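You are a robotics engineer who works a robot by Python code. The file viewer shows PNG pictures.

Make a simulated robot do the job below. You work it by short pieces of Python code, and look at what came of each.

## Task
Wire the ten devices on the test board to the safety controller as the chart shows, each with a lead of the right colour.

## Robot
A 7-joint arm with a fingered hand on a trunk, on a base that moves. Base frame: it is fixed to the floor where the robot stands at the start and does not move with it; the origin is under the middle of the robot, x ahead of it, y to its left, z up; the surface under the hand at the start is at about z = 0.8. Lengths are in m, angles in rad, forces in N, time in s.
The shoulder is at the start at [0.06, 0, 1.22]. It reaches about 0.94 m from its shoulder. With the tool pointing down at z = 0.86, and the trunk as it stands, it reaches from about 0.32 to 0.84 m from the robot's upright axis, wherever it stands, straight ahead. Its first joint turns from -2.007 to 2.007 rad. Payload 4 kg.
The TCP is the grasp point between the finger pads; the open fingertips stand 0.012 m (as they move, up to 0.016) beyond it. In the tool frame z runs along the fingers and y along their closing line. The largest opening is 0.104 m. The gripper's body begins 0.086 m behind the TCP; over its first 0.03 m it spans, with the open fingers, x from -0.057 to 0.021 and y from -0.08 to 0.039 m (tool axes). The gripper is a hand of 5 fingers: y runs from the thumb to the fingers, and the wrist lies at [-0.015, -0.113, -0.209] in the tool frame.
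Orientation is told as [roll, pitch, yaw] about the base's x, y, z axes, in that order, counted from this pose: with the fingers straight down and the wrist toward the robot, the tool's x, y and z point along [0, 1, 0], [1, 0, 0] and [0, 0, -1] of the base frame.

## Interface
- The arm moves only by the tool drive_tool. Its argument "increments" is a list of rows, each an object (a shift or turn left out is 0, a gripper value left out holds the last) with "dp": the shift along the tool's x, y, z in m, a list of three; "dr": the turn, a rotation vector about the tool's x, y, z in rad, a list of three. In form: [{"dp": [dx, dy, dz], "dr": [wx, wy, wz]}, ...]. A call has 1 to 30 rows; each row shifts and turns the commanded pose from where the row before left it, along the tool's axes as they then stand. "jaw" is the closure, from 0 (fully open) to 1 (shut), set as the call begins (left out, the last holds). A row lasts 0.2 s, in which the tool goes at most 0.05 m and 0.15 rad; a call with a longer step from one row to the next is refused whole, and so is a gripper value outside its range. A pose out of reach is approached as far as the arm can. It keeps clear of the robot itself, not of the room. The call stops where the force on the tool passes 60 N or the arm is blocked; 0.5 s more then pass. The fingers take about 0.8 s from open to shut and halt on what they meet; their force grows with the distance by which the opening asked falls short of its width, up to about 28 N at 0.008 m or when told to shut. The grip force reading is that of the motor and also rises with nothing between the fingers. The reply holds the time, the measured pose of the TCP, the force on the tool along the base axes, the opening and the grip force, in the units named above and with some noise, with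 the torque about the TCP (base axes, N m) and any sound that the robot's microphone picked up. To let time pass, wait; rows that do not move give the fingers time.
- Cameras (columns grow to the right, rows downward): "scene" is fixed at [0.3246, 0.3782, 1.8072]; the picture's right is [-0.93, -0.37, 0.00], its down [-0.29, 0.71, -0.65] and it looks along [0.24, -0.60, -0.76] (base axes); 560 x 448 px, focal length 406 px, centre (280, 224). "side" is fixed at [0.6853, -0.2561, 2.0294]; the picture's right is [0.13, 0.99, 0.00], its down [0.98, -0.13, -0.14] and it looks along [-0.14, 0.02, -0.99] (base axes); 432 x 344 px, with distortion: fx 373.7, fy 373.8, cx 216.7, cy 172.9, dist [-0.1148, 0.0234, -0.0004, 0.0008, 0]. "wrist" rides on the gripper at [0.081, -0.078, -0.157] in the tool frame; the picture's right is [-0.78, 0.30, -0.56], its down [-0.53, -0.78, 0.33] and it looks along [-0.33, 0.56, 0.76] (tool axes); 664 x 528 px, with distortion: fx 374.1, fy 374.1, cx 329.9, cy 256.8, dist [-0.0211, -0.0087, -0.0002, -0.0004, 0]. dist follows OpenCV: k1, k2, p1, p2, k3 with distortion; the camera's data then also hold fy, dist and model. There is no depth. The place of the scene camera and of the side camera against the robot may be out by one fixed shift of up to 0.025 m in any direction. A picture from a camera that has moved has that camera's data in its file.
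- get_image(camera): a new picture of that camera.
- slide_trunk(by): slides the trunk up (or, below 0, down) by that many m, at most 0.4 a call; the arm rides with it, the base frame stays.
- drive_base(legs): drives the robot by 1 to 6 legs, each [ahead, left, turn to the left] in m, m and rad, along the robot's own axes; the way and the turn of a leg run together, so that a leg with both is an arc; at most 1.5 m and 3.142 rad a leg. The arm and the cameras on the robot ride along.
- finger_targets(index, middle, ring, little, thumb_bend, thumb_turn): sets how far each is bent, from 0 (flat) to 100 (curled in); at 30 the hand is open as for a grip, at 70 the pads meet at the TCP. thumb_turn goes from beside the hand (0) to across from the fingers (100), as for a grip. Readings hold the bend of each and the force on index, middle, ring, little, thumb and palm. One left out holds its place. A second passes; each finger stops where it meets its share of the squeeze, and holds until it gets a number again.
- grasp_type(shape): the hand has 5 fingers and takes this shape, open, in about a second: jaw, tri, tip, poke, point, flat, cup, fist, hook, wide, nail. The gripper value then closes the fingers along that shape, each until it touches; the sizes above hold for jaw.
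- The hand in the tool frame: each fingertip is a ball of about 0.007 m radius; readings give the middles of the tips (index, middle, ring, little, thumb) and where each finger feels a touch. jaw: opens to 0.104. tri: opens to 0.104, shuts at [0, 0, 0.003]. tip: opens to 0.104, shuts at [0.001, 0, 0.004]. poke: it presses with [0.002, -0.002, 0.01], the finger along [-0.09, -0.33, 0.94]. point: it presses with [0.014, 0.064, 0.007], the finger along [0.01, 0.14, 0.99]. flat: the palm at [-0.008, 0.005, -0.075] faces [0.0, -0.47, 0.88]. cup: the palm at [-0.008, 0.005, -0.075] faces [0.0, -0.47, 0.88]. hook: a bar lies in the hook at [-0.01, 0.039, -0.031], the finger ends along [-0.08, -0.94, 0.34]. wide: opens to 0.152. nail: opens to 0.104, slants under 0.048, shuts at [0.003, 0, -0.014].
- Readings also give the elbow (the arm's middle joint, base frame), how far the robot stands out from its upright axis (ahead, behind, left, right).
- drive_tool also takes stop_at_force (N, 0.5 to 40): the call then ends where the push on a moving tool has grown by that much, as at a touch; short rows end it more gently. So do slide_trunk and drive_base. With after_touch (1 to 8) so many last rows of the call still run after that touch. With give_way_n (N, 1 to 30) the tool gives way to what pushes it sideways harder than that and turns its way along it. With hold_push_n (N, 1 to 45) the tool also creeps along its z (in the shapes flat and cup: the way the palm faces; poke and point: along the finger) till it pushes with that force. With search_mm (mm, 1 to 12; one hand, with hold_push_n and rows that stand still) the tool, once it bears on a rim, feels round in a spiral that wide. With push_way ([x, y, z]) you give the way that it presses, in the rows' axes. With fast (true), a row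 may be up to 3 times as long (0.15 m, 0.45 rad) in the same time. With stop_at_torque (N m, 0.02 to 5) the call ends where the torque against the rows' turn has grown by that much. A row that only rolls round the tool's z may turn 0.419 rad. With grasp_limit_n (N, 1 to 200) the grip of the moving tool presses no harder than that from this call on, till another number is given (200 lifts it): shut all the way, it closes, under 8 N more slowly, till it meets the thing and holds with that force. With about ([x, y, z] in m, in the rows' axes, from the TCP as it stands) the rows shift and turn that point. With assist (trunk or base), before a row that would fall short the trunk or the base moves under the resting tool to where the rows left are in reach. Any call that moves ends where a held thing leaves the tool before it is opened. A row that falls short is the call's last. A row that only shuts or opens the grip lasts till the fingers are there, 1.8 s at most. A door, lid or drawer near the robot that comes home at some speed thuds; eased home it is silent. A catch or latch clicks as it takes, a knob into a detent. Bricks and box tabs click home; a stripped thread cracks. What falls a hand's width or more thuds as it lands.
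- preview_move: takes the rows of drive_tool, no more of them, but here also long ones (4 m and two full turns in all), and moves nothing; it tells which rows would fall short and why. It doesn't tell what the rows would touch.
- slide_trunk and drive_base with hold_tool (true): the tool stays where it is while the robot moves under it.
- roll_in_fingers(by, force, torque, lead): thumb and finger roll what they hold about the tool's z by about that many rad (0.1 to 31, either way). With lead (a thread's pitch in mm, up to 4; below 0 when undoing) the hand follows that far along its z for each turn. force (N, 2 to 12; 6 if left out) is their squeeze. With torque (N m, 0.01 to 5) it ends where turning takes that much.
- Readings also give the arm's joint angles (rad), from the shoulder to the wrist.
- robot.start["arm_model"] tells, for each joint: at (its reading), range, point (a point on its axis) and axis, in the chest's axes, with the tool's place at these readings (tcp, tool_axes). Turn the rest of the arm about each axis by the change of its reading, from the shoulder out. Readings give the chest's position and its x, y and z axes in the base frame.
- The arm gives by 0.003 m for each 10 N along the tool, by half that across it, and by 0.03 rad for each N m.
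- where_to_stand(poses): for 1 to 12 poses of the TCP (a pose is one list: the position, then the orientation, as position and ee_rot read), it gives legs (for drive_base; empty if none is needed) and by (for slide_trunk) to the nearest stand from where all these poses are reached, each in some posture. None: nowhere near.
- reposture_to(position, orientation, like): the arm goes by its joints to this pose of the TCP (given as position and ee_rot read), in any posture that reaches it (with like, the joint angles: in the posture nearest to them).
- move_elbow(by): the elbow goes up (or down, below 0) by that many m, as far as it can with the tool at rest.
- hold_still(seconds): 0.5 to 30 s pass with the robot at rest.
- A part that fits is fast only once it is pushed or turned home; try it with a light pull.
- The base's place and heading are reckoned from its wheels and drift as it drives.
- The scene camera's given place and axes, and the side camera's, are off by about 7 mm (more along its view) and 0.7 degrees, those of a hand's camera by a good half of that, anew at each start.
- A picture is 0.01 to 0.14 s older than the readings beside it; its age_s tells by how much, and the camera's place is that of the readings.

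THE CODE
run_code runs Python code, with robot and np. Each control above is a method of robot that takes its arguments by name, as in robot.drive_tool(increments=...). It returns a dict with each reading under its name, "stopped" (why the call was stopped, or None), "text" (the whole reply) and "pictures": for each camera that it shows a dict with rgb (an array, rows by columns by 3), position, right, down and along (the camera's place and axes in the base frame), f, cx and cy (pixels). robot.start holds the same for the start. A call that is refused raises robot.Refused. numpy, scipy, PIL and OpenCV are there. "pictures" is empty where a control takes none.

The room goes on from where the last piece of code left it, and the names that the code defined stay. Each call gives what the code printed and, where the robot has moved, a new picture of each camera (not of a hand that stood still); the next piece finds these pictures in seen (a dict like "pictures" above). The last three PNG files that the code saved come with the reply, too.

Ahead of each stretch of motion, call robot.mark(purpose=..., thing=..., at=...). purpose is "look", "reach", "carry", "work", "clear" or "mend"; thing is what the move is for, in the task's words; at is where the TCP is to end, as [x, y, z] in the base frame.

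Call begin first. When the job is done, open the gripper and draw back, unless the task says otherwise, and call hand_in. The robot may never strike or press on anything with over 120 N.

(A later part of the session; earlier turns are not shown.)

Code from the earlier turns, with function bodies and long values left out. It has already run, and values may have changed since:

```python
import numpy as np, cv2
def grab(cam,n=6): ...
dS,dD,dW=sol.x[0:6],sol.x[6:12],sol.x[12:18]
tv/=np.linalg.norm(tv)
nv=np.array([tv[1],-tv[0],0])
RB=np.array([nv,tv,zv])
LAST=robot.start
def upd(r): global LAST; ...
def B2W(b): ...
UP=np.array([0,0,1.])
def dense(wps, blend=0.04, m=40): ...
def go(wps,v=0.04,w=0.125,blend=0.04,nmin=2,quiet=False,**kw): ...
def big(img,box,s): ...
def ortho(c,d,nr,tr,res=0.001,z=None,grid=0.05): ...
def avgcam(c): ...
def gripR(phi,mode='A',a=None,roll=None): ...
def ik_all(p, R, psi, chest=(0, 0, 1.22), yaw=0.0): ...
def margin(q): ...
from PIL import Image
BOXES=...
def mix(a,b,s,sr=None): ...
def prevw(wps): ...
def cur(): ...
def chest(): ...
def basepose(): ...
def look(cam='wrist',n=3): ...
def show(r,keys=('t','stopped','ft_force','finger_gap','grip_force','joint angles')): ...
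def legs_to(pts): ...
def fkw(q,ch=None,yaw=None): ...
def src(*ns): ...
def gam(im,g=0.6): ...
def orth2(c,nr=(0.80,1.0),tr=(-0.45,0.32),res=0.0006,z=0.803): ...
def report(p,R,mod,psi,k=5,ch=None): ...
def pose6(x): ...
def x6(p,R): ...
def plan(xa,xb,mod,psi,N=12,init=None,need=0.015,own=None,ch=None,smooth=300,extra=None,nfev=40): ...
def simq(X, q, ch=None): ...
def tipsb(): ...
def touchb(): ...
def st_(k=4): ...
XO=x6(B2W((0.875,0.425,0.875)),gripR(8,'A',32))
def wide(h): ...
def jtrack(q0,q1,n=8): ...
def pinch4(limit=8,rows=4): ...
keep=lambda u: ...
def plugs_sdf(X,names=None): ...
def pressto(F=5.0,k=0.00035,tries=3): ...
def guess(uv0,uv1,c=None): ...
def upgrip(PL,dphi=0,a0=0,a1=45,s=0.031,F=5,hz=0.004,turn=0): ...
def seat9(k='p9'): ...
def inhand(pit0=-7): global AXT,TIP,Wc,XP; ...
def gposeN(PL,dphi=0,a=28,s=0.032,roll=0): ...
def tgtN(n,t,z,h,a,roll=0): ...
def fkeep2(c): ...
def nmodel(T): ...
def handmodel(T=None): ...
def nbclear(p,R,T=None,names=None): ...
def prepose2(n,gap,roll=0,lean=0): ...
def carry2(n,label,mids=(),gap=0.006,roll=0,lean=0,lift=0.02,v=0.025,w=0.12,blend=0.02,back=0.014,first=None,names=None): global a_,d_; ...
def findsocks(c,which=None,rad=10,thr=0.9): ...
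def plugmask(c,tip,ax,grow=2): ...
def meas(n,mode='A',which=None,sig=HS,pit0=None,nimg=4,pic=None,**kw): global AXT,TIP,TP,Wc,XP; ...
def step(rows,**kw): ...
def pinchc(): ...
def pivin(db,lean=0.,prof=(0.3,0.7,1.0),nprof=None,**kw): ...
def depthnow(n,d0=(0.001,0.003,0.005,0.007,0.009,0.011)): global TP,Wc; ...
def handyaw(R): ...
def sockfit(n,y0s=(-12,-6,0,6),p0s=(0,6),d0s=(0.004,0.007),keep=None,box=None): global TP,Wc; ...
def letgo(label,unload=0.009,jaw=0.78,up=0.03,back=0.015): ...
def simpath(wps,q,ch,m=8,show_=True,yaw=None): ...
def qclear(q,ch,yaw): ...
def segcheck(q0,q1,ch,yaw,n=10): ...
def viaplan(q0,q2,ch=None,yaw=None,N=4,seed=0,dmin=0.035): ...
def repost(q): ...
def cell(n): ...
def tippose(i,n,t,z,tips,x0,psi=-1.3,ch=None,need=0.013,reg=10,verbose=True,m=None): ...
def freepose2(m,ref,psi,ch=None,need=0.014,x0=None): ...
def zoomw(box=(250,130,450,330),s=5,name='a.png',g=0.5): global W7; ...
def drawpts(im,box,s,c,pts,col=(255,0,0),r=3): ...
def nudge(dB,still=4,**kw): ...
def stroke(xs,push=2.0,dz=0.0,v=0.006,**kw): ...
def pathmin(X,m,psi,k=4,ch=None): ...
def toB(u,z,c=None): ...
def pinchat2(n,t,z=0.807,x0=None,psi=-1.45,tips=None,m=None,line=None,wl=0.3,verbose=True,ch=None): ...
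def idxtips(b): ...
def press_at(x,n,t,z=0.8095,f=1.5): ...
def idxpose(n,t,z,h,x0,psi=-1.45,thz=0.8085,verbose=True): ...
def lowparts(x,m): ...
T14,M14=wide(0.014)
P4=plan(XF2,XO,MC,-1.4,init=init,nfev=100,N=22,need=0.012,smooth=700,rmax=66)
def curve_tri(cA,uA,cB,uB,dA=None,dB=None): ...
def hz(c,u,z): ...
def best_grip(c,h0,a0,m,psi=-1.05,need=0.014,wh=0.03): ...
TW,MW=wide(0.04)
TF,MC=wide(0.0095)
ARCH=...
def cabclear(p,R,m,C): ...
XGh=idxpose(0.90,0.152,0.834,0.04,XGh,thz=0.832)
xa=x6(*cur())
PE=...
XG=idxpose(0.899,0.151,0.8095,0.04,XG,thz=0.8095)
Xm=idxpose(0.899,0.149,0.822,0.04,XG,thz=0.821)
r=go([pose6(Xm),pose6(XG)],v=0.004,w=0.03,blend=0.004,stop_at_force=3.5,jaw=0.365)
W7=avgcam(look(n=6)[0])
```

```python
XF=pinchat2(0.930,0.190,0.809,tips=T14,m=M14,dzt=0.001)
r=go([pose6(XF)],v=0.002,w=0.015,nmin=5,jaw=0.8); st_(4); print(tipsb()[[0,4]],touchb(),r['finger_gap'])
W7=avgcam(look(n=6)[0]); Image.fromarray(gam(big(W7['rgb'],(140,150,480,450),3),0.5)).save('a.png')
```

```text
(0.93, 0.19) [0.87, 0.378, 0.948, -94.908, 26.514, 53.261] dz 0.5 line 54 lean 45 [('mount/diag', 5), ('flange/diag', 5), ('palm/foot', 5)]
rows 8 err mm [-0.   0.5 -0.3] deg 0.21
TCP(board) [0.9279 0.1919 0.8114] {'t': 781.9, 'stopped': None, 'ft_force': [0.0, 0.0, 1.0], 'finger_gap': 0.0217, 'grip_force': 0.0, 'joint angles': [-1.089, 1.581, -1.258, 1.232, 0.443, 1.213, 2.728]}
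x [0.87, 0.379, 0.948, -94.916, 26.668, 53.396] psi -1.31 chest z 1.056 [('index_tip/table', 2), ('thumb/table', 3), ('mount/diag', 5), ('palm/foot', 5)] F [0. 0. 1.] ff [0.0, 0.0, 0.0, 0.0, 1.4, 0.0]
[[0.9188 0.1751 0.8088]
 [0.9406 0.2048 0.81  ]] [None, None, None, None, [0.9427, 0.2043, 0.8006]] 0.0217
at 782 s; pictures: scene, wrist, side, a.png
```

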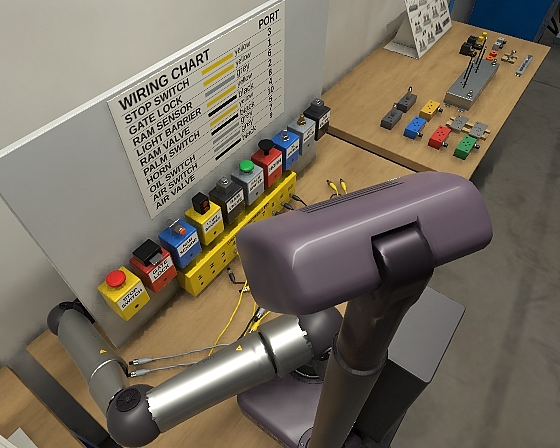

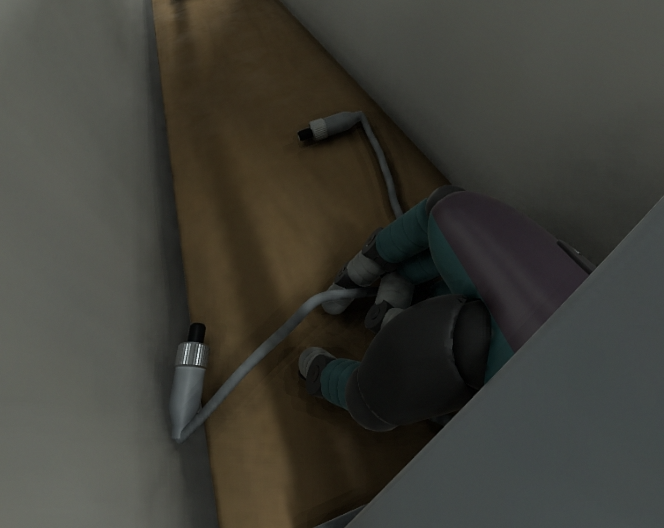

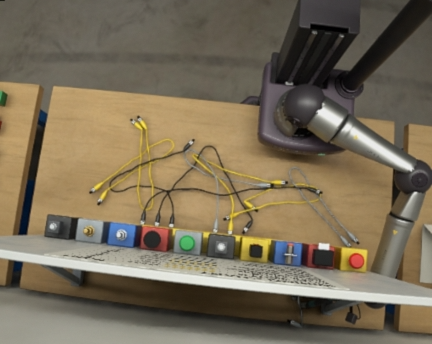

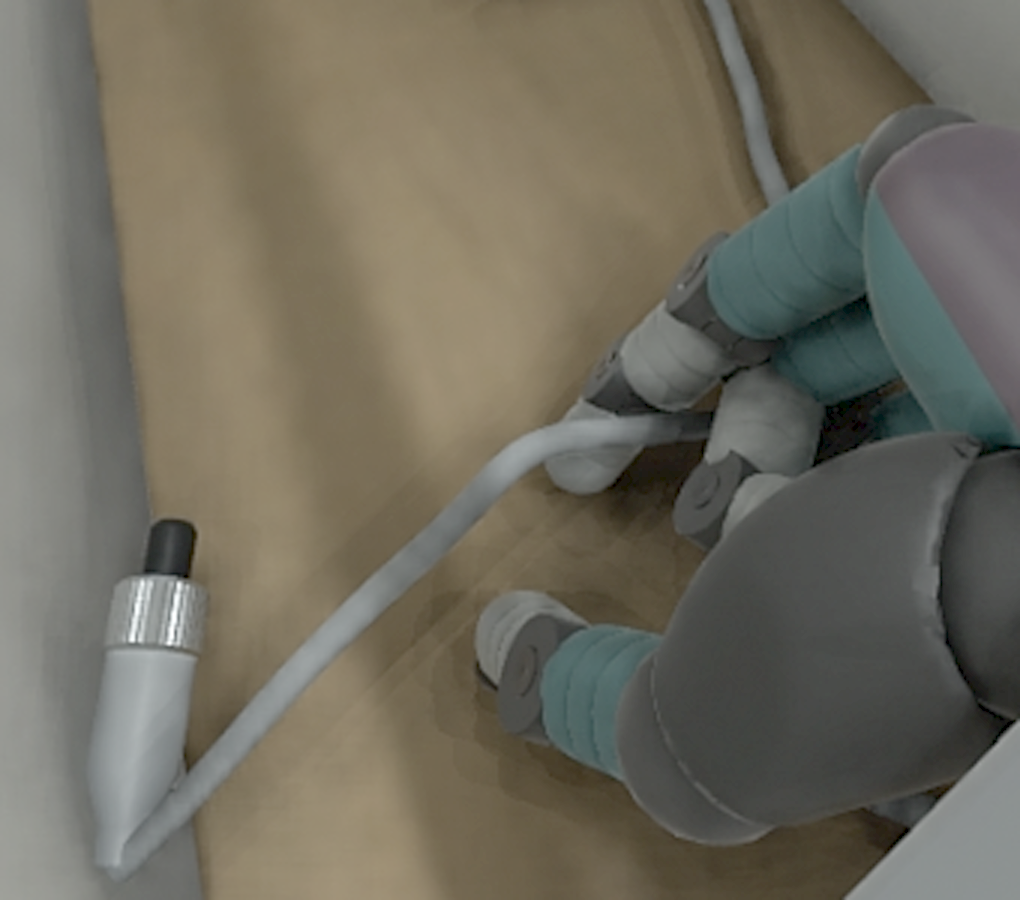

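```python
r=upd(robot.drive_tool(increments=[dict(dp=[0,0,0])]*2,jaw=1.0,grasp_limit_n=8)); print('gap',r['finger_gap'],'grip',r['grip_force'],r['finger forces'],r['stopped'],tipsb()[[0,4]].tolist())
Wg=avgcam(look(n=2)[0])
robot.mark(purpose='carry',thing='grey lead from behind the board',at=[float(x) for x in pose6(XO)[0]])
r=go([pose6(x) for x in P4[1:13]],v=0.012,w=0.075,blend=0.006,stop_at_force=6); st_(); print('gap',r['finger_gap'],'grip',r['grip_force'])
W7=avgcam(look(n=3)[0])
Image.fromarray(np.hstack([gam(big(c['rgb'],(160,160,440,440),2),0.5) for c in (Wg,W7)])).save('a.png')
```

```text
gap 0.0004 grip 0.0 [0.1, 0.0, 0.1, 0.0, 1.3, 0.1] None [[0.9281, 0.1863, 0.8092], [0.937, 0.1993, 0.8094]]
rows 12 err mm [ 1.7 -0.3  0.6] deg 0.33
TCP(board) [0.9087 0.221  0.843 ] {'t': 786.5, 'stopped': None, 'ft_force': [-2.9, 0.2, -0.6], 'finger_gap': 0.0, 'grip_force': 7.8, 'joint angles': [-1.091, 1.637, -1.253, 1.037, 0.148, 1.518, 2.354]}
x [0.871, 0.441, 0.926, -92.551, 3.543, 26.671] psi -1.33 chest z 1.056 [('thenar/diag', 5), ('thumbp/diag', 6), ('palm/diag', 6), ('palm/board', 9)] F [-2.9 -0.5 -0.6] ff [0.0, 0.0, 0.1, 0.0, 3.5, 0.0]
gap 0.0 grip 7.8
at 787 s; pictures: scene, wrist, side, a.png
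```

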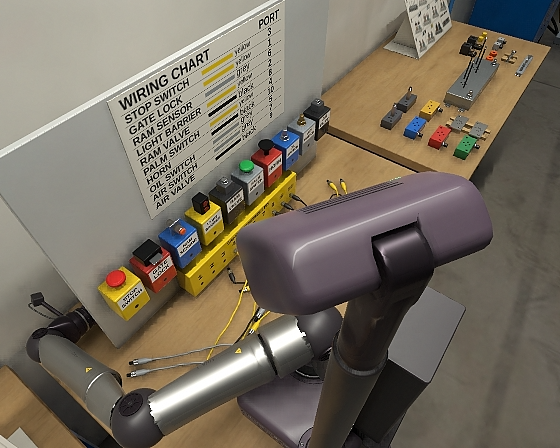

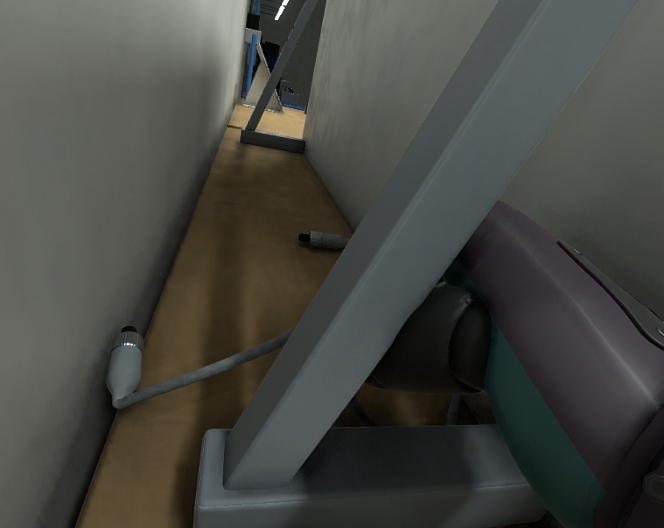

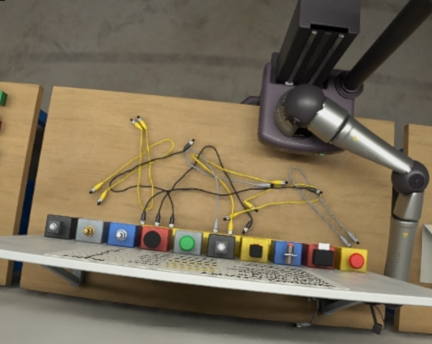

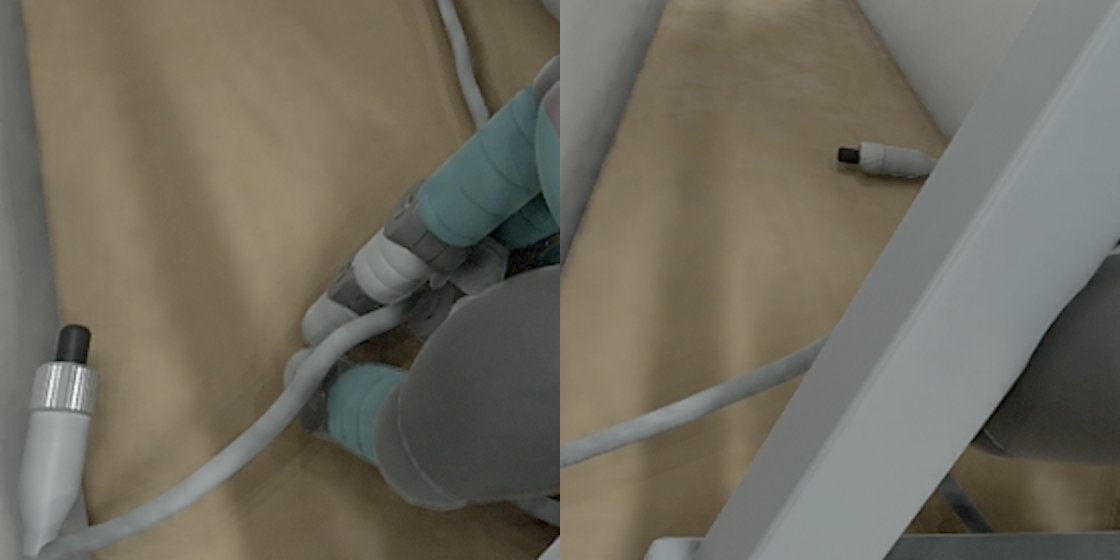

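```python
wp=[(p-nv*0.0025,R) for p,R in (pose6(x) for x in P4[13:])]; p0,R0=cur()
r=go([(p0-nv*0.0035,R0)]+wp,v=0.012,w=0.075,blend=0.004,stop_at_force=7); st_(); print('gap',r['finger_gap'],'grip',r['grip_force'])
W7=avgcam(look(n=3)[0]); Image.fromarray(gam(big(W7['rgb'],(160,60,560,440),2),0.5)).save('a.png')
```

```text
rows 21 err mm [ 0.4 -0.6 -0.8] deg 0.42
TCP(board) [0.8729 0.4244 0.8742] {'t': 796.4, 'stopped': None, 'ft_force': [-0.1, -0.4, 0.7], 'finger_gap': 0.0, 'grip_force': 3.7, 'joint angles': [-1.475, 1.306, -1.199, 1.36, 0.367, 0.988, 2.234]}
x [0.736, 0.519, 1.045, -56.679, 33.612, 40.176] psi -1.11 chest z 1.056 [('wrist/sign', 29), ('palm/board', 37), ('forearm/sign', 38), ('middle/board', 39)] F [ 0.  -0.4  0.7] ff [0.0, 0.0, 0.0, 0.1, 0.0, 0.0]
gap 0.0 grip 3.7
at 797 s; pictures: scene, wrist, side, a.png
```

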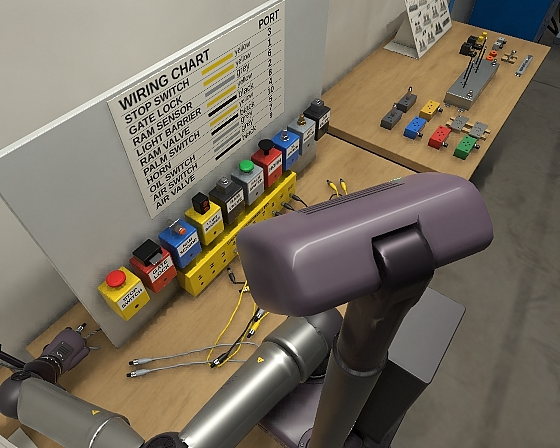

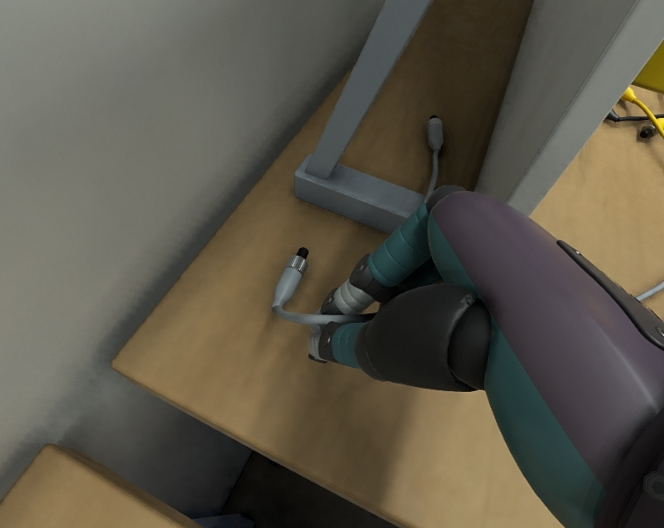

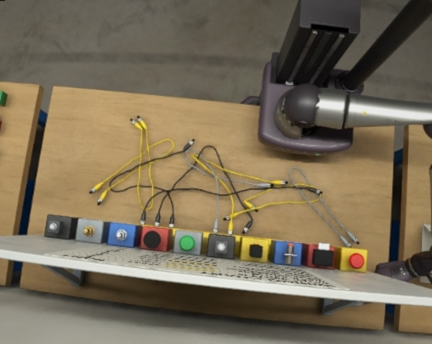

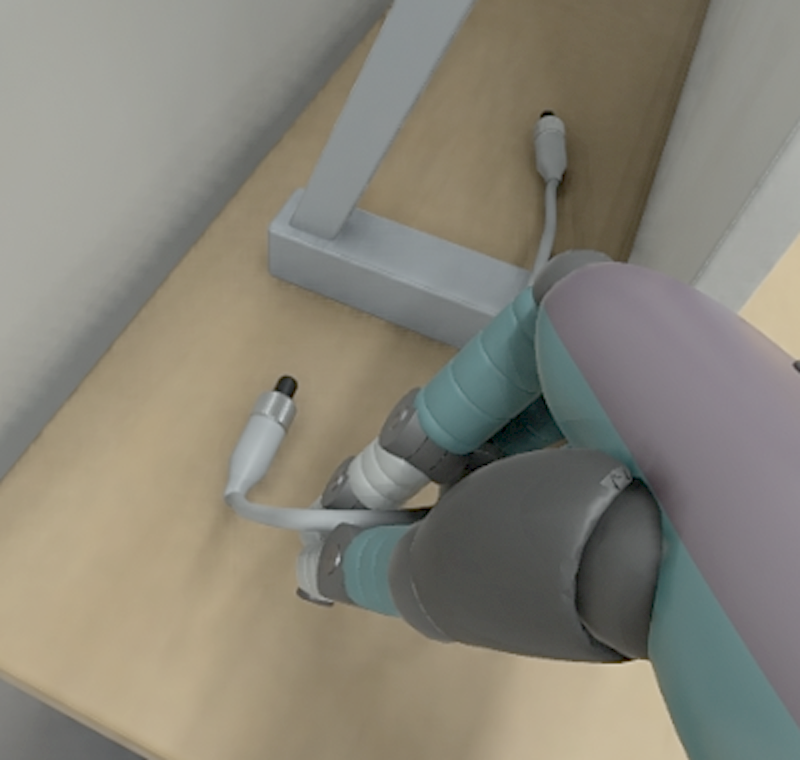

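```python
robot.mark(purpose='carry',thing='grey lead from behind the board',at=[float(x) for x in cur()[0]+UP*0.34])
r=upd(robot.slide_trunk(by=0.17)); show(r); Wa=avgcam(look(n=2)[0])
if not r['stopped']: r=upd(robot.slide_trunk(by=0.17)); show(r)
print(r['trunk travel left (down, up)'])
W7=avgcam(look(n=3)[0]); Image.fromarray(np.hstack([gam(big(c['rgb'],(200,100,560,440),2),0.6) for c in (Wa,W7)])).save('a.png')
```

```text
TCP(board) [0.8726 0.4264 1.0432] {'t': 799.3, 'stopped': None, 'ft_force': [0.6, 0.2, -0.6], 'finger_gap': 0.0, 'grip_force': 3.7, 'joint angles': [-1.471, 1.304, -1.19, 1.358, 0.358, 0.984, 2.241]}
TCP(board) [0.8726 0.4264 1.2133] {'t': 802.3, 'stopped': None, 'ft_force': [-0.1, -0.4, 0.7], 'finger_gap': 0.0, 'grip_force': 3.7, 'joint angles': [-1.471, 1.306, -1.189, 1.358, 0.358, 0.983, 2.243]}
[-0.976, 0.014]
at 802 s; pictures: scene, wrist, side, a.png
```

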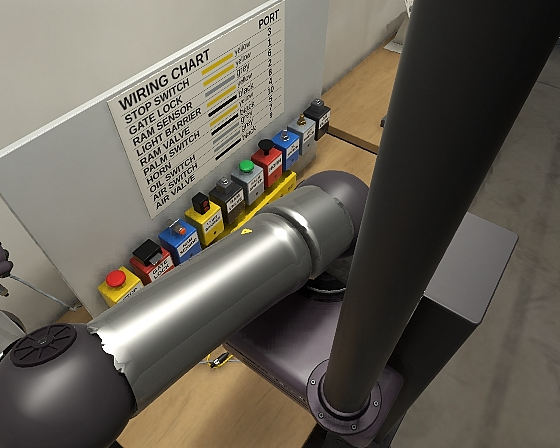

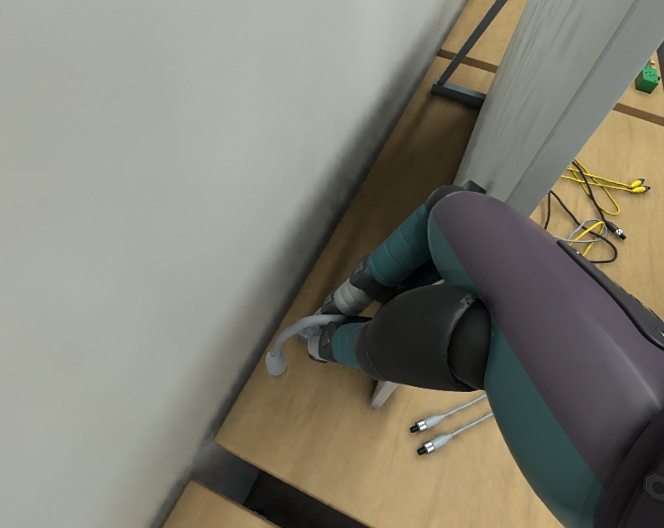

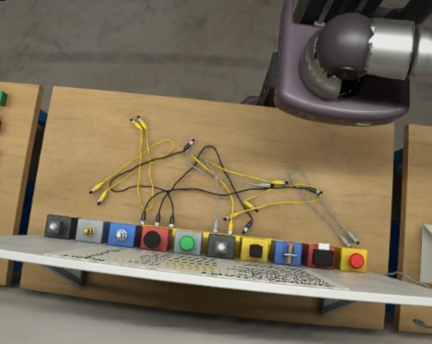

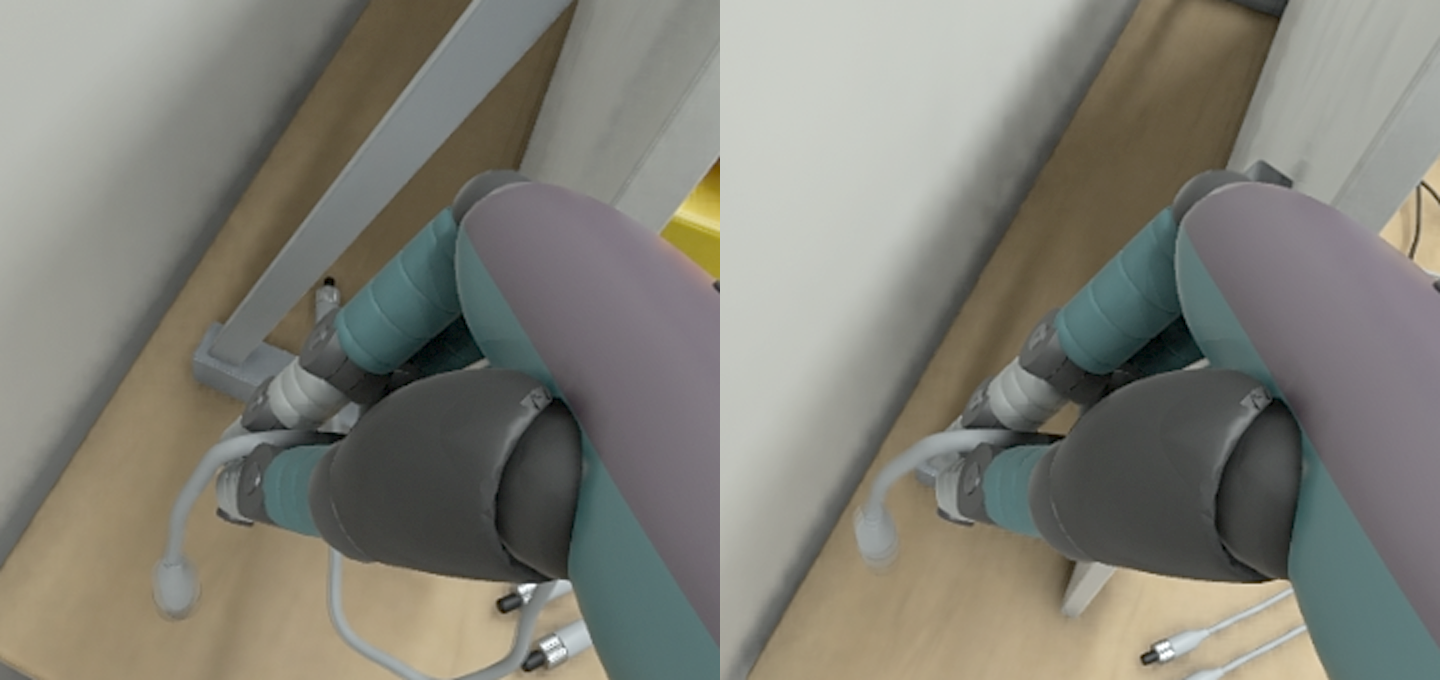

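```python
Dn=grab('side',12); Image.fromarray(ortho(Dn,dD,(0.28,0.78),(-0.72,0.50),0.0008)).save('a.png'); print(BOXES); print(basepose(),RB@chest()[0],LAST['joint angles'])
```

```text
[((0.742, -0.545, 0.965), (0.8, 0.308, 1.095), 'devices'), ((0.74, -0.365, 0.8), (0.8, 0.125, 0.926), 'controller'), ((0.8, -0.577, 0.8), (0.816, 0.342, 1.44), 'board'), ((0.72, 0.16, 1.05), (0.8, 0.21, 1.09), 'gate tongue'), ((0.296, -2, 0.7), (1.0, 2, 0.8), 'table')]
(array([0.3162, 0.1098]), np.float64(-0.002608077836687761)) [0.318  0.1115 1.3973] [-1.471, 1.306, -1.189, 1.358, 0.358, 0.983, 2.243]
at 805 s; pictures: a.png
```

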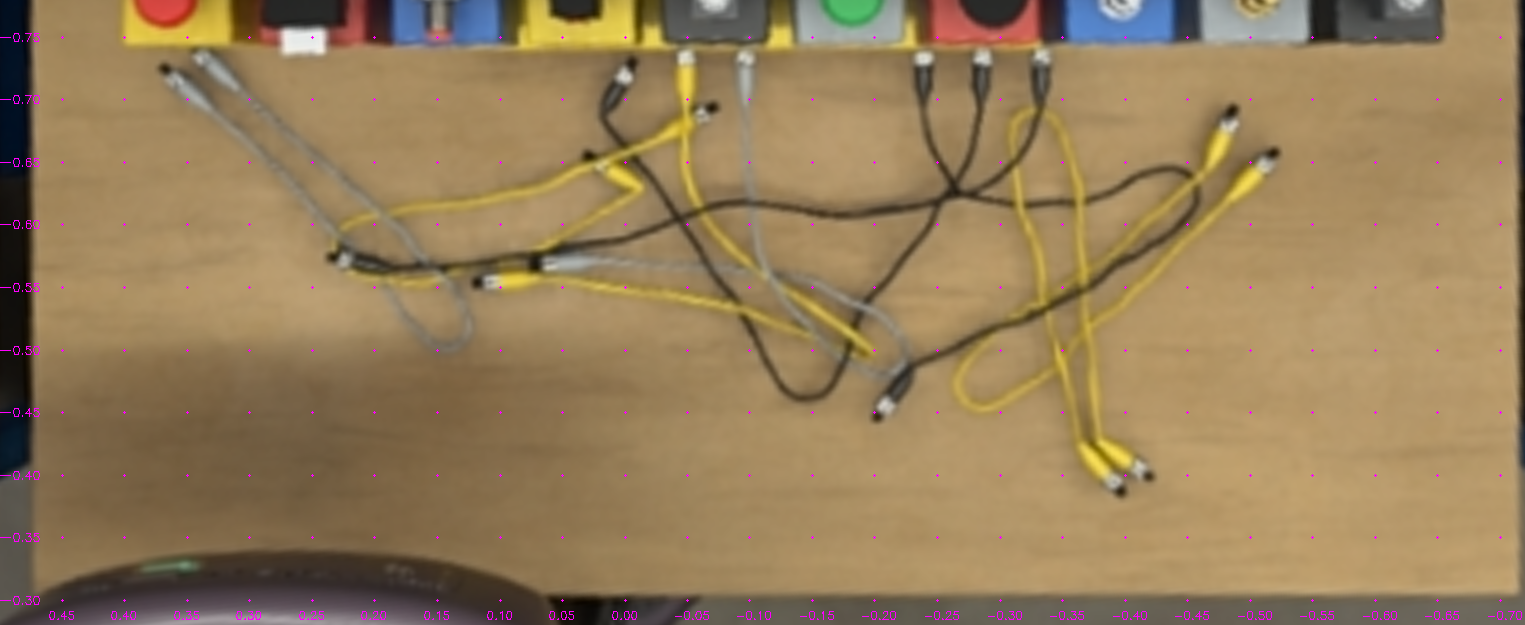

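```python
YB0=np.arctan2(nv[1],nv[0])
def stand(n,t,z,h=0): return B2W((n,t,z)),YB0+np.radians(h)
KEY={'layA':tgtN(0.56,0.38,1.34,0,30),'layB':tgtN(0.38,-0.08,0.87,0,30),'pickB':gposeN((0.45,-0.08,0),0,26),'p7':tgtN(0.715,-0.1875,0.846,0,35),'pickA':gposeN((0.58,0.38,0),0,26),'d9':tgtN(0.715,-0.42,0.988,0,26),
 'K2':gposeN((0.575,0.235,80),0,26),'d7':tgtN(0.715,-0.2475,0.988,0,26),'GM1':gposeN((0.568,0.075,92),0,26),'GL':gposeN((0.725,0.37,40),0,26),'BR2':gposeN((0.447,-0.2,138),0,26),'d10':tgtN(0.715,-0.5055,0.988,0,26),'YB':gposeN((0.386,-0.4,-132),0,26),'YA':gposeN((0.6975,-0.485,-21),0,26),'p1':tgtN(0.715,0.0885,0.846,0,35),'d1':tgtN(0.715,0.2685,0.988,0,26)}
def table(ch,yaw,keys=None,psis=(-0.6,0,0.6)):
    for k in keys or KEY:
        out=[]
        for psi in psis:
            s=ik_all(*KEY[k],psi,ch,yaw)
            if not s: out.append('out'); break
            q=s[0][0]; out.append('%s m%.1f/%.1f'%(np.round(q,1).tolist(),margin(q),margin(s[1][0])))
        print('%-6s'%k,' | '.join(out))
table(*stand(0.06,0.0,1.25))
```

```text
layA   [-1.3, 0.9, -0.8, 0.8, -0.3, 1.7, 2.4] m0.3/-0.0 | [-1.0, 0.8, 0.0, 0.8, -0.8, 1.8, 2.6] m0.2/0.2 | [-0.7, 0.9, 0.8, 0.8, -1.3, 2.0, 2.8] m-0.0/-0.0
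layB   [-0.8, 1.5, -0.3, 2.4, -2.4, 0.7, -1.3] m0.3/0.3 | [-0.2, 1.4, -0.0, 2.4, -2.3, 1.1, -1.8] m0.3/0.3 | [0.3, 1.5, 0.3, 2.4, -2.4, 1.5, -2.2] m0.3/0.3
pickB  [-0.7, 1.5, -0.3, 2.1, -2.3, 0.6, -1.5] m0.5/0.5 | [-0.2, 1.4, 0.0, 2.1, -2.3, 1.0, -2.0] m0.5/0.5 | [0.4, 1.5, 0.3, 2.1, -2.4, 1.4, -2.4] m0.5/0.5
p7     [-0.2, 1.5, -0.5, 1.4, -1.9, 0.3, -2.4] m0.6/1.2 | [0.2, 1.4, -0.0, 1.4, -2.0, 0.6, -2.7] m0.3/1.3 | [0.5, 1.5, 0.5, 1.4, -2.3, 0.9, -3.0] m-0.0/1.1
pickA  [-1.2, 1.7, -0.5, 0.7, -0.1, 1.2, 2.9] m0.1/-0.2 | [-1.0, 1.6, 0.0, 0.7, -0.7, 1.3, 3.1] m-0.1/0.4 | [-0.8, 1.7, 0.5, 0.7, -1.3, 1.4, -3.1] m-0.1/0.6
d9     [0.2, 1.3, -0.6, 1.1, 0.4, 0.2, 1.1] m1.1/0.1 | [0.6, 1.2, 0.0, 1.1, -1.2, 0.4, 2.2] m0.8/0.9 | [0.9, 1.3, 0.6, 1.1, -1.8, 0.7, 2.3] m0.7/1.1
K2     [-0.8, 1.5, -0.5, 1.8, 3.0, 0.8, -1.8] m-0.2/0.9 | [-0.4, 1.4, -0.0, 1.8, -3.1, 0.8, -2.5] m-0.3/0.9 | [0.1, 1.5, 0.5, 1.8, -3.0, 0.8, -3.1] m-0.2/0.9
d7     [-0.2, 1.2, -0.7, 1.5, -0.3, 0.2, 2.0] m1.0/0.0 | [0.3, 1.0, 0.0, 1.5, -1.5, 0.5, 2.8] m0.2/1.2 | [0.7, 1.2, 0.7, 1.5, -1.9, 0.9, 2.7] m0.3/1.1
GM1    [-0.3, 1.5, -0.5, 1.8, 2.5, 1.1, -2.0] m0.4/0.9 | [0.2, 1.4, -0.0, 1.8, 2.4, 0.8, -2.4] m0.5/0.9 | [0.6, 1.5, 0.5, 1.8, 2.5, 0.5, -3.1] m-0.1/0.9
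GL     [-1.0, 1.6, -0.5, 0.9, -0.5, 0.5, 2.5] m0.5/0.2 | [-0.7, 1.6, 0.0, 0.9, -1.3, 0.7, 2.8] m0.2/0.9 | [-0.5, 1.6, 0.5, 0.9, -1.8, 0.9, 2.8] m0.2/0.9
BR2    [0.5, 1.6, -0.5, 1.2, 1.3, 1.4, -2.2] m0.6/0.6 | [0.8, 1.5, 0.0, 1.2, 0.7, 1.1, -2.0] m0.9/0.4 | [1.1, 1.6, 0.5, 1.2, 0.0, 1.0, -1.7] m0.8/-0.3
d10    [0.4, 1.4, -0.6, 0.8, 0.4, 0.3, 1.0] m0.8/0.2 | [0.7, 1.3, 0.0, 0.8, -0.8, 0.4, 1.7] m0.8/0.5 | [0.9, 1.4, 0.6, 0.8, -1.5, 0.6, 1.9] m0.8/0.8
YB     [0.5, 1.7, -0.5, 0.8, 0.2, 1.4, -3.0] m-0.0/-0.0 | [0.7, 1.6, 0.0, 0.8, -0.3, 1.4, -2.8] m0.2/0.1 | [0.9, 1.7, 0.5, 0.8, -0.9, 1.6, -2.6] m0.4/0.4
YA     [0.4, 1.7, -0.5, 0.7, -0.4, 0.4, 2.2] m0.7/0.1 | [0.6, 1.6, -0.0, 0.7, -1.2, 0.6, 2.5] m0.5/0.7 | [0.8, 1.7, 0.5, 0.7, -1.8, 0.8, 2.5] m0.5/0.7
p1     [-0.7, 1.5, -0.5, 1.2, -0.7, 0.5, 3.1] m-0.1/0.4 | [-0.4, 1.4, 0.0, 1.2, -1.4, 0.8, -2.9] m0.1/1.1 | [-0.1, 1.5, 0.5, 1.2, -1.9, 1.2, -3.0] m0.0/0.8
d1     [-0.9, 1.4, -0.6, 0.9, -0.2, 1.1, 2.5] m0.5/-0.1 | [-0.7, 1.3, -0.0, 0.9, -0.8, 1.2, 2.8] m0.2/0.5 | [-0.4, 1.4, 0.6, 0.9, -1.4, 1.5, 2.9] m0.1/0.5
at 805 s; pictures: none, as the robot has not moved
```

```python
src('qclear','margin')
CHW,YW=chest(); q=np.array(LAST['joint angles']); R0=cur()[1]
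up=(B2W((0.82,0.43,1.375)),gripR(15,'A',35)); q=simpath([up],q,CHW)
ch1,y1=stand(0.06,0.03,CHW[2]); p1,R1,_=fkw(q,ch1,y1); print(RB@p1)
wp=[tgtN(0.60,0.39,1.31,10,32),tgtN(0.50,0.39,1.20,10,32),tgtN(0.42,0.31,1.08,10,32),tgtN(0.42,0.18,0.98,15,32),tgtN(0.43,0.06,0.93,20,32),tgtN(0.38,0.06,0.86,20,32)]
for z in (1.397,1.25):
    print('chest',z); ch1,y1=stand(0.06,0.03,z); q0=simpath([(p1+UP*(z-CHW[2]),R1)],q,ch1,yaw=y1,show_=False); simpath(wp[(0 if z>1.3 else 1):],q0,ch1,yaw=y1)
```

```text
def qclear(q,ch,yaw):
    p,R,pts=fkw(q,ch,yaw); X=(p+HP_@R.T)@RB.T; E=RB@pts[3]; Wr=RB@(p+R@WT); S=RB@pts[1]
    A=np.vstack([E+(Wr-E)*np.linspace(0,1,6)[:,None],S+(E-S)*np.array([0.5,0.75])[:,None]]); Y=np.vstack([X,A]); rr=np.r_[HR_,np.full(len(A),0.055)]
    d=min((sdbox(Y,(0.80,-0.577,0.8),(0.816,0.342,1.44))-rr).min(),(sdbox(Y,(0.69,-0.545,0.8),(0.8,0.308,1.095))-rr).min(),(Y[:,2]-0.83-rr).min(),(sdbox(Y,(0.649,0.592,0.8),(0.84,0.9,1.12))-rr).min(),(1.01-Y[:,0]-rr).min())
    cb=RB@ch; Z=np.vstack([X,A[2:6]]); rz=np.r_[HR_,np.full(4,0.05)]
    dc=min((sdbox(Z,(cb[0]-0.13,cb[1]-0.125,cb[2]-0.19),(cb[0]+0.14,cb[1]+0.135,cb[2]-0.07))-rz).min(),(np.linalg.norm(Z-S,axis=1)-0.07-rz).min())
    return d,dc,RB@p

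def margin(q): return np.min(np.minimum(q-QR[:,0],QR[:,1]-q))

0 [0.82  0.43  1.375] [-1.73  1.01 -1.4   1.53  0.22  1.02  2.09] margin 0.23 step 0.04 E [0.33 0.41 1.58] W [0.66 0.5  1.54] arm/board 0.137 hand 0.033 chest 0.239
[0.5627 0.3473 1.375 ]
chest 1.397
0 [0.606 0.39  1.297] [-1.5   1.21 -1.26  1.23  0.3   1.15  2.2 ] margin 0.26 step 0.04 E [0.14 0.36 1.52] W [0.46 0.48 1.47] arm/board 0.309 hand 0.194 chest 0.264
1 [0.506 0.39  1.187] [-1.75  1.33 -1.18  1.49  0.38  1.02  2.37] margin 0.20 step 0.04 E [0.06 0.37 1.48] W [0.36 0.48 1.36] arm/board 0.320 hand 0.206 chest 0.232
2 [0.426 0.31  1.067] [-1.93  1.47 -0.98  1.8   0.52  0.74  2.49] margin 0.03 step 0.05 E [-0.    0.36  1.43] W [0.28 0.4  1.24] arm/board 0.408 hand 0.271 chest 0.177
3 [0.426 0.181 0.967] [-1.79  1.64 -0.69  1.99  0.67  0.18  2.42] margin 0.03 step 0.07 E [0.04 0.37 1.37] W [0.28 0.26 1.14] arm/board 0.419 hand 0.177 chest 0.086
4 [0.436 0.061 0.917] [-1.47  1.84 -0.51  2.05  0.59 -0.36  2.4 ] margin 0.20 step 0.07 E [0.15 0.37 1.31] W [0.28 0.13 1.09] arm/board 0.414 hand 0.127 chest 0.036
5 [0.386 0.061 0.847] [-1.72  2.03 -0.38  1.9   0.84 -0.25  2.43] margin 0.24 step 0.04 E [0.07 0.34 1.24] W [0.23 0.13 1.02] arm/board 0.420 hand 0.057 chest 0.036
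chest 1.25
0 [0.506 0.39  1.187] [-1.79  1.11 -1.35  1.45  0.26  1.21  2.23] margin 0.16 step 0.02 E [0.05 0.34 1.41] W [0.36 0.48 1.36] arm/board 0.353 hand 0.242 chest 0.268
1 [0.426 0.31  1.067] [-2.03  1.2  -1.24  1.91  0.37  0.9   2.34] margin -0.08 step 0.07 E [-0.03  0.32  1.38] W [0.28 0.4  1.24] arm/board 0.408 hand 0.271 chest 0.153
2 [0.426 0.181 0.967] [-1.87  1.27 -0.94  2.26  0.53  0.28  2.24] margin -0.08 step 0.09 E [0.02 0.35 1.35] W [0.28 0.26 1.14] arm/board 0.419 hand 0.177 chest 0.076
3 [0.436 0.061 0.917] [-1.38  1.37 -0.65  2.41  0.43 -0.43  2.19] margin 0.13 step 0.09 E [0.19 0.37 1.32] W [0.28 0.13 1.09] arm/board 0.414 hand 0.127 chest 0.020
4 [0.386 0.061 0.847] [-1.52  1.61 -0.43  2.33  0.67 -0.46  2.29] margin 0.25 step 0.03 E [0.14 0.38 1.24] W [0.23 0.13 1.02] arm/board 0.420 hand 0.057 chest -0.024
at 805 s; pictures: none, as the robot has not moved
```

```python
ch1,y1=stand(0.06,0.02,1.397)
for psi in (-0.5,-0.8):
    print('psi',psi); wp=[tgtN(0.60,0.37,1.31,10,32),tgtN(0.52,0.36,1.22,10,32),tgtN(0.44,0.27,1.08,15,32),tgtN(0.43,0.12,0.98,15,32),tgtN(0.44,-0.03,0.93,10,32),tgtN(0.39,-0.03,0.86,5,32)]
    q0=ik_all(*wp[0],psi,ch1,y1)[0][0]; print(q0.round(2)); simpath(wp[1:],q0,ch1,yaw=y1)
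qa=ik_all(*tgtN(0.52,0.36,1.22,10,32),-0.6,ch1,y1)[0][0]
for P in (tgtN(0.43,0.12,0.98,0,32),tgtN(0.44,-0.03,0.95,0,32)):
    for psi in (-0.4,0):
        qb=ik_all(*P,psi,ch1,y1)[1][0]; print(qa.round(2),qb.round(2),np.round(segcheck(qa,qb,ch1,y1),2)); print([(RB@fkw(qa+(qb-qa)*s,ch1,y1)[0]).round(2).tolist() for s in np.linspace(0,1,7)])
```

```text
psi -0.5
[-1.27  0.91 -0.65  1.27 -0.36  1.14  2.58]
0 [0.526 0.36  1.207] [-1.44  0.96 -0.64  1.53 -0.36  0.98  2.81] margin 0.19 step 0.04 E [0.16 0.3  1.6 ] W [0.38 0.45 1.38] arm/board 0.310 hand 0.203 chest 0.254
1 [0.446 0.271 1.067] [-1.62  1.19 -0.62  1.9  -0.38  0.51  3.11] margin -0.11 step 0.06 E [0.1  0.34 1.53] W [0.3  0.35 1.24] arm/board 0.382 hand 0.254 chest 0.160
2 [0.436 0.121 0.967] [-1.66  1.65 -0.64  2.07 -0.3  -0.02  3.32] margin -0.32 step 0.07 E [0.09 0.37 1.37] W [0.29 0.2  1.14] arm/board 0.410 hand 0.177 chest 0.057
3 [ 0.446 -0.03   0.917] [-1.54  2.07 -0.63  2.05 -0.17 -0.37  3.4 ] margin -0.39 step 0.05 E [0.13 0.33 1.23] W [0.3  0.06 1.09] arm/board 0.390 hand 0.127 chest 0.023
4 [ 0.396 -0.03   0.847] [-1.64  2.14 -0.46  1.89 -0.04 -0.18  3.47] margin -0.46 step 0.02 E [0.1  0.31 1.21] W [0.26 0.07 1.02] arm/board 0.396 hand 0.057 chest 0.029
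psi -0.8
[-1.42  1.04 -0.97  1.27 -0.04  1.11  2.39]
0 [0.526 0.36  1.207] [-1.61  1.11 -0.94  1.53  0.    0.95  2.56] margin 0.34 step 0.04 E [0.11 0.33 1.55] W [0.38 0.45 1.38] arm/board 0.310 hand 0.203 chest 0.247
1 [0.446 0.271 1.067] [-1.76  1.31 -0.8   1.9   0.09  0.48  2.73] margin 0.19 step 0.06 E [0.05 0.35 1.49] W [0.3  0.35 1.24] arm/board 0.382 hand 0.254 chest 0.159
2 [0.436 0.121 0.967] [-1.65  1.64 -0.63  2.07  0.18 -0.02  2.83] margin 0.17 step 0.06 E [0.09 0.37 1.37] W [0.29 0.2  1.14] arm/board 0.410 hand 0.177 chest 0.058
3 [ 0.446 -0.03   0.917] [-1.37  1.96 -0.59  2.05  0.2  -0.37  2.88] margin 0.13 step 0.05 E [0.18 0.34 1.26] W [0.3  0.06 1.09] arm/board 0.390 hand 0.127 chest 0.028
4 [ 0.396 -0.03   0.847] [-1.54  2.1  -0.44  1.89  0.39 -0.2   2.95] margin 0.05 step 0.03 E [0.13 0.32 1.22] W [0.26 0.07 1.02] arm/board 0.396 hand 0.057 chest 0.031
[-1.5   1.   -0.73  1.53 -0.25  0.97  2.74] [-1.17  1.38 -0.3   1.97  1.98 -0.48  0.88] [0.11 0.09 0.16 0.   0.5 ]
[[0.53, 0.36, 1.21], [0.48, 0.38, 1.11], [0.46, 0.39, 1.04], [0.46, 0.38, 1.01], [0.47, 0.33, 0.98], [0.47, 0.24, 0.96], [0.44, 0.12, 0.97]]
[-1.5   1.   -0.73  1.53 -0.25  0.97  2.74] [-0.83  1.33 -0.    1.97  1.65 -0.8   1.01] [0.11 0.1  0.16 0.01 0.49]
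[[0.53, 0.36, 1.21], [0.49, 0.38, 1.1], [0.47, 0.39, 1.04], [0.48, 0.37, 1.0], [0.49, 0.32, 0.98], [0.48, 0.23, 0.96], [0.44, 0.12, 0.97]]
[-1.5   1.   -0.73  1.53 -0.25  0.97  2.74] [-0.64  1.52 -0.23  2.06  1.02 -0.72  1.5 ] [0.07 0.09 0.12 0.01 0.56]
[[0.53, 0.36, 1.21], [0.52, 0.33, 1.1], [0.52, 0.29, 1.03], [0.52, 0.23, 0.97], [0.51, 0.16, 0.94], [0.49, 0.07, 0.93], [0.45, -0.03, 0.94]]
[-1.5   1.   -0.73  1.53 -0.25  0.97  2.74] [-0.3   1.48  0.    2.06  0.97 -1.01  1.26] [0.07 0.1  0.13 0.01 0.57]
[[0.53, 0.36, 1.21], [0.53, 0.33, 1.1], [0.53, 0.28, 1.02], [0.54, 0.23, 0.97], [0.53, 0.15, 0.94], [0.5, 0.06, 0.93], [0.45, -0.03, 0.94]]
at 805 s; pictures: none, as the robot has not moved
```

```python
up=(B2W((0.83,0.445,1.395)),gripR(15,'A',35)); r=prevw([mix(cur(),up,0.5),up])
robot.mark(purpose='carry',thing='grey lead from behind the board',at=[float(x) for x in B2W((0.39,-0.03,0.86))])
r=go([(cur()[0]+UP*0.11+tv*0.01,mix(cur(),up,0.4)[1]),up],v=0.02,w=0.08,stop_at_force=None) if False else go([(cur()[0]+UP*0.11+tv*0.01,mix(cur(),up,0.4)[1]),up],v=0.02,w=0.08)
W7=avgcam(look(n=2)[0]); Image.fromarray(gam(big(W7['rgb'],(200,160,560,528),2),0.6)).save('a.png')
Sn=grab('scene',3); Image.fromarray(gam(big(Sn['rgb'],(0,150,200,420),4),0.8)).save('b.png')
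```

```text
every row is in reach

rows 12 err mm [-0.3 -1.4  2.1] deg 0.41
TCP(board) [0.8297 0.4436 1.3971] {'t': 807.9, 'stopped': None, 'ft_force': [-0.2, -0.1, -0.7], 'finger_gap': 0.0, 'grip_force': 3.9, 'joint angles': [-1.679, 0.993, -1.386, 1.426, 0.197, 1.093, 2.08]}
at 809 s; pictures: scene, wrist, side, a.png, b.png
```

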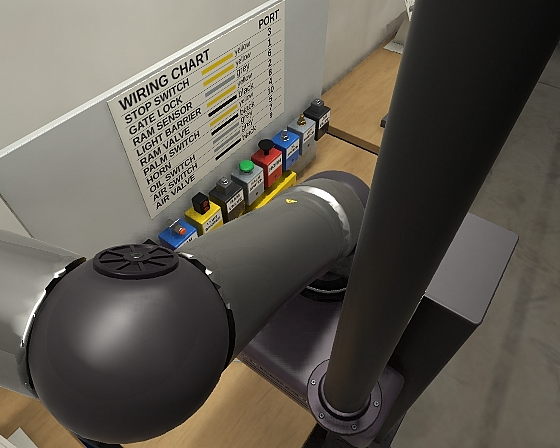

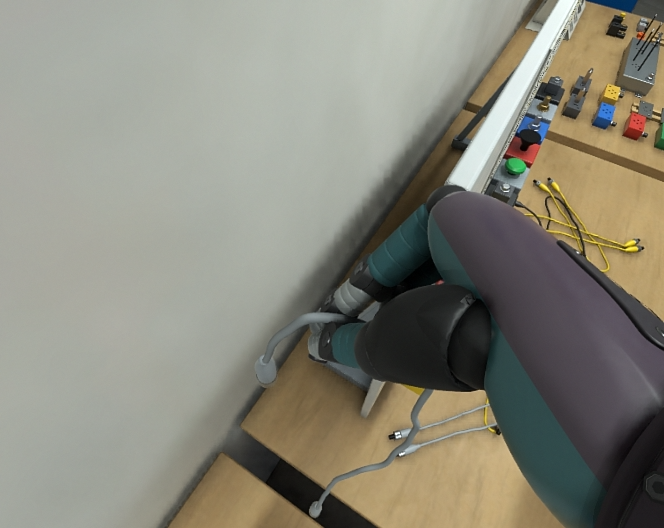

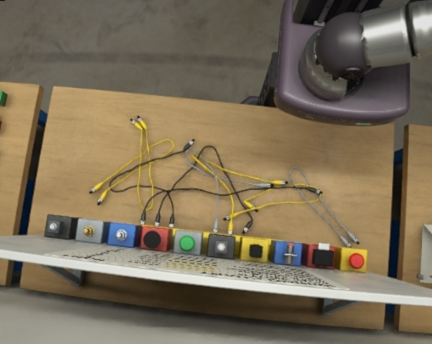

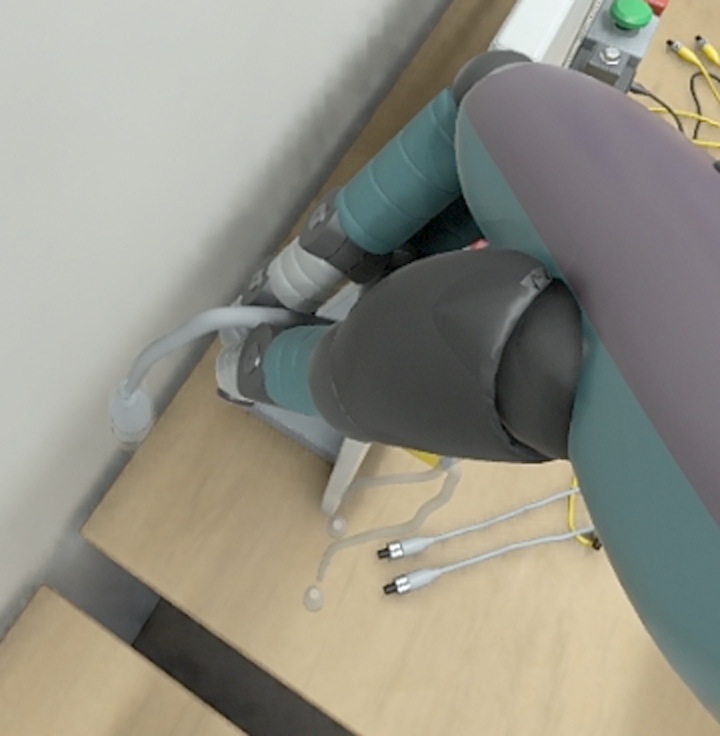

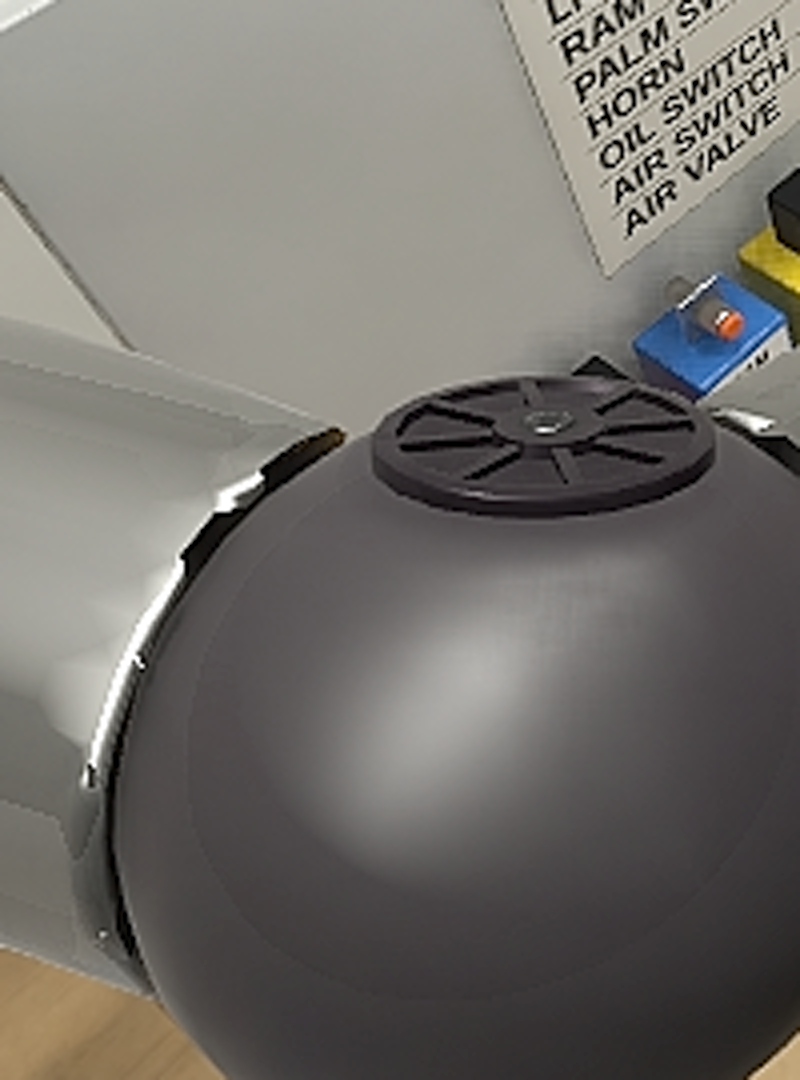

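```python
L=legs_to([(0.13,0.108,0),(0.06,0.02,0)]); print(L)
r=upd(robot.drive_base(legs=L)); show(r); print(basepose(),r['text'][:100])
r=upd(robot.hold_still(seconds=2.0)); CHW,YW=chest(); print(RB@CHW,np.degrees(YW-YB0))
ims=[]
for i in range(3): ims.append(gam(big(look(n=1)[0]['rgb'],(200,200,560,528),1),0.7))
Image.fromarray(np.hstack(ims)).save('a.png')
```

```text
[[-0.18622824026161366, -0.002086910374177002, 0.002608077836687761], [-0.07, -0.088, 0.0]]
TCP(board) [0.5724 0.3529 1.3969] {'t': 815.2, 'stopped': None, 'ft_force': [0.2, 0.4, -0.2], 'finger_gap': 0.0, 'grip_force': 3.5, 'joint angles': [-1.681, 0.993, -1.388, 1.431, 0.197, 1.087, 2.082]}
(array([0.0566, 0.0196]), np.float64(0.006391922163312247)) t: 815.2
position: [0.6418, 0.2019, 1.3969]
ee_rot: [0.609, 0.017, -1.551]
ft_force: [0.2, 0.4, -0.2
[0.0585 0.0197 1.3977] 0.2838587153519681
at 817 s; pictures: scene, wrist, side, a.png
```

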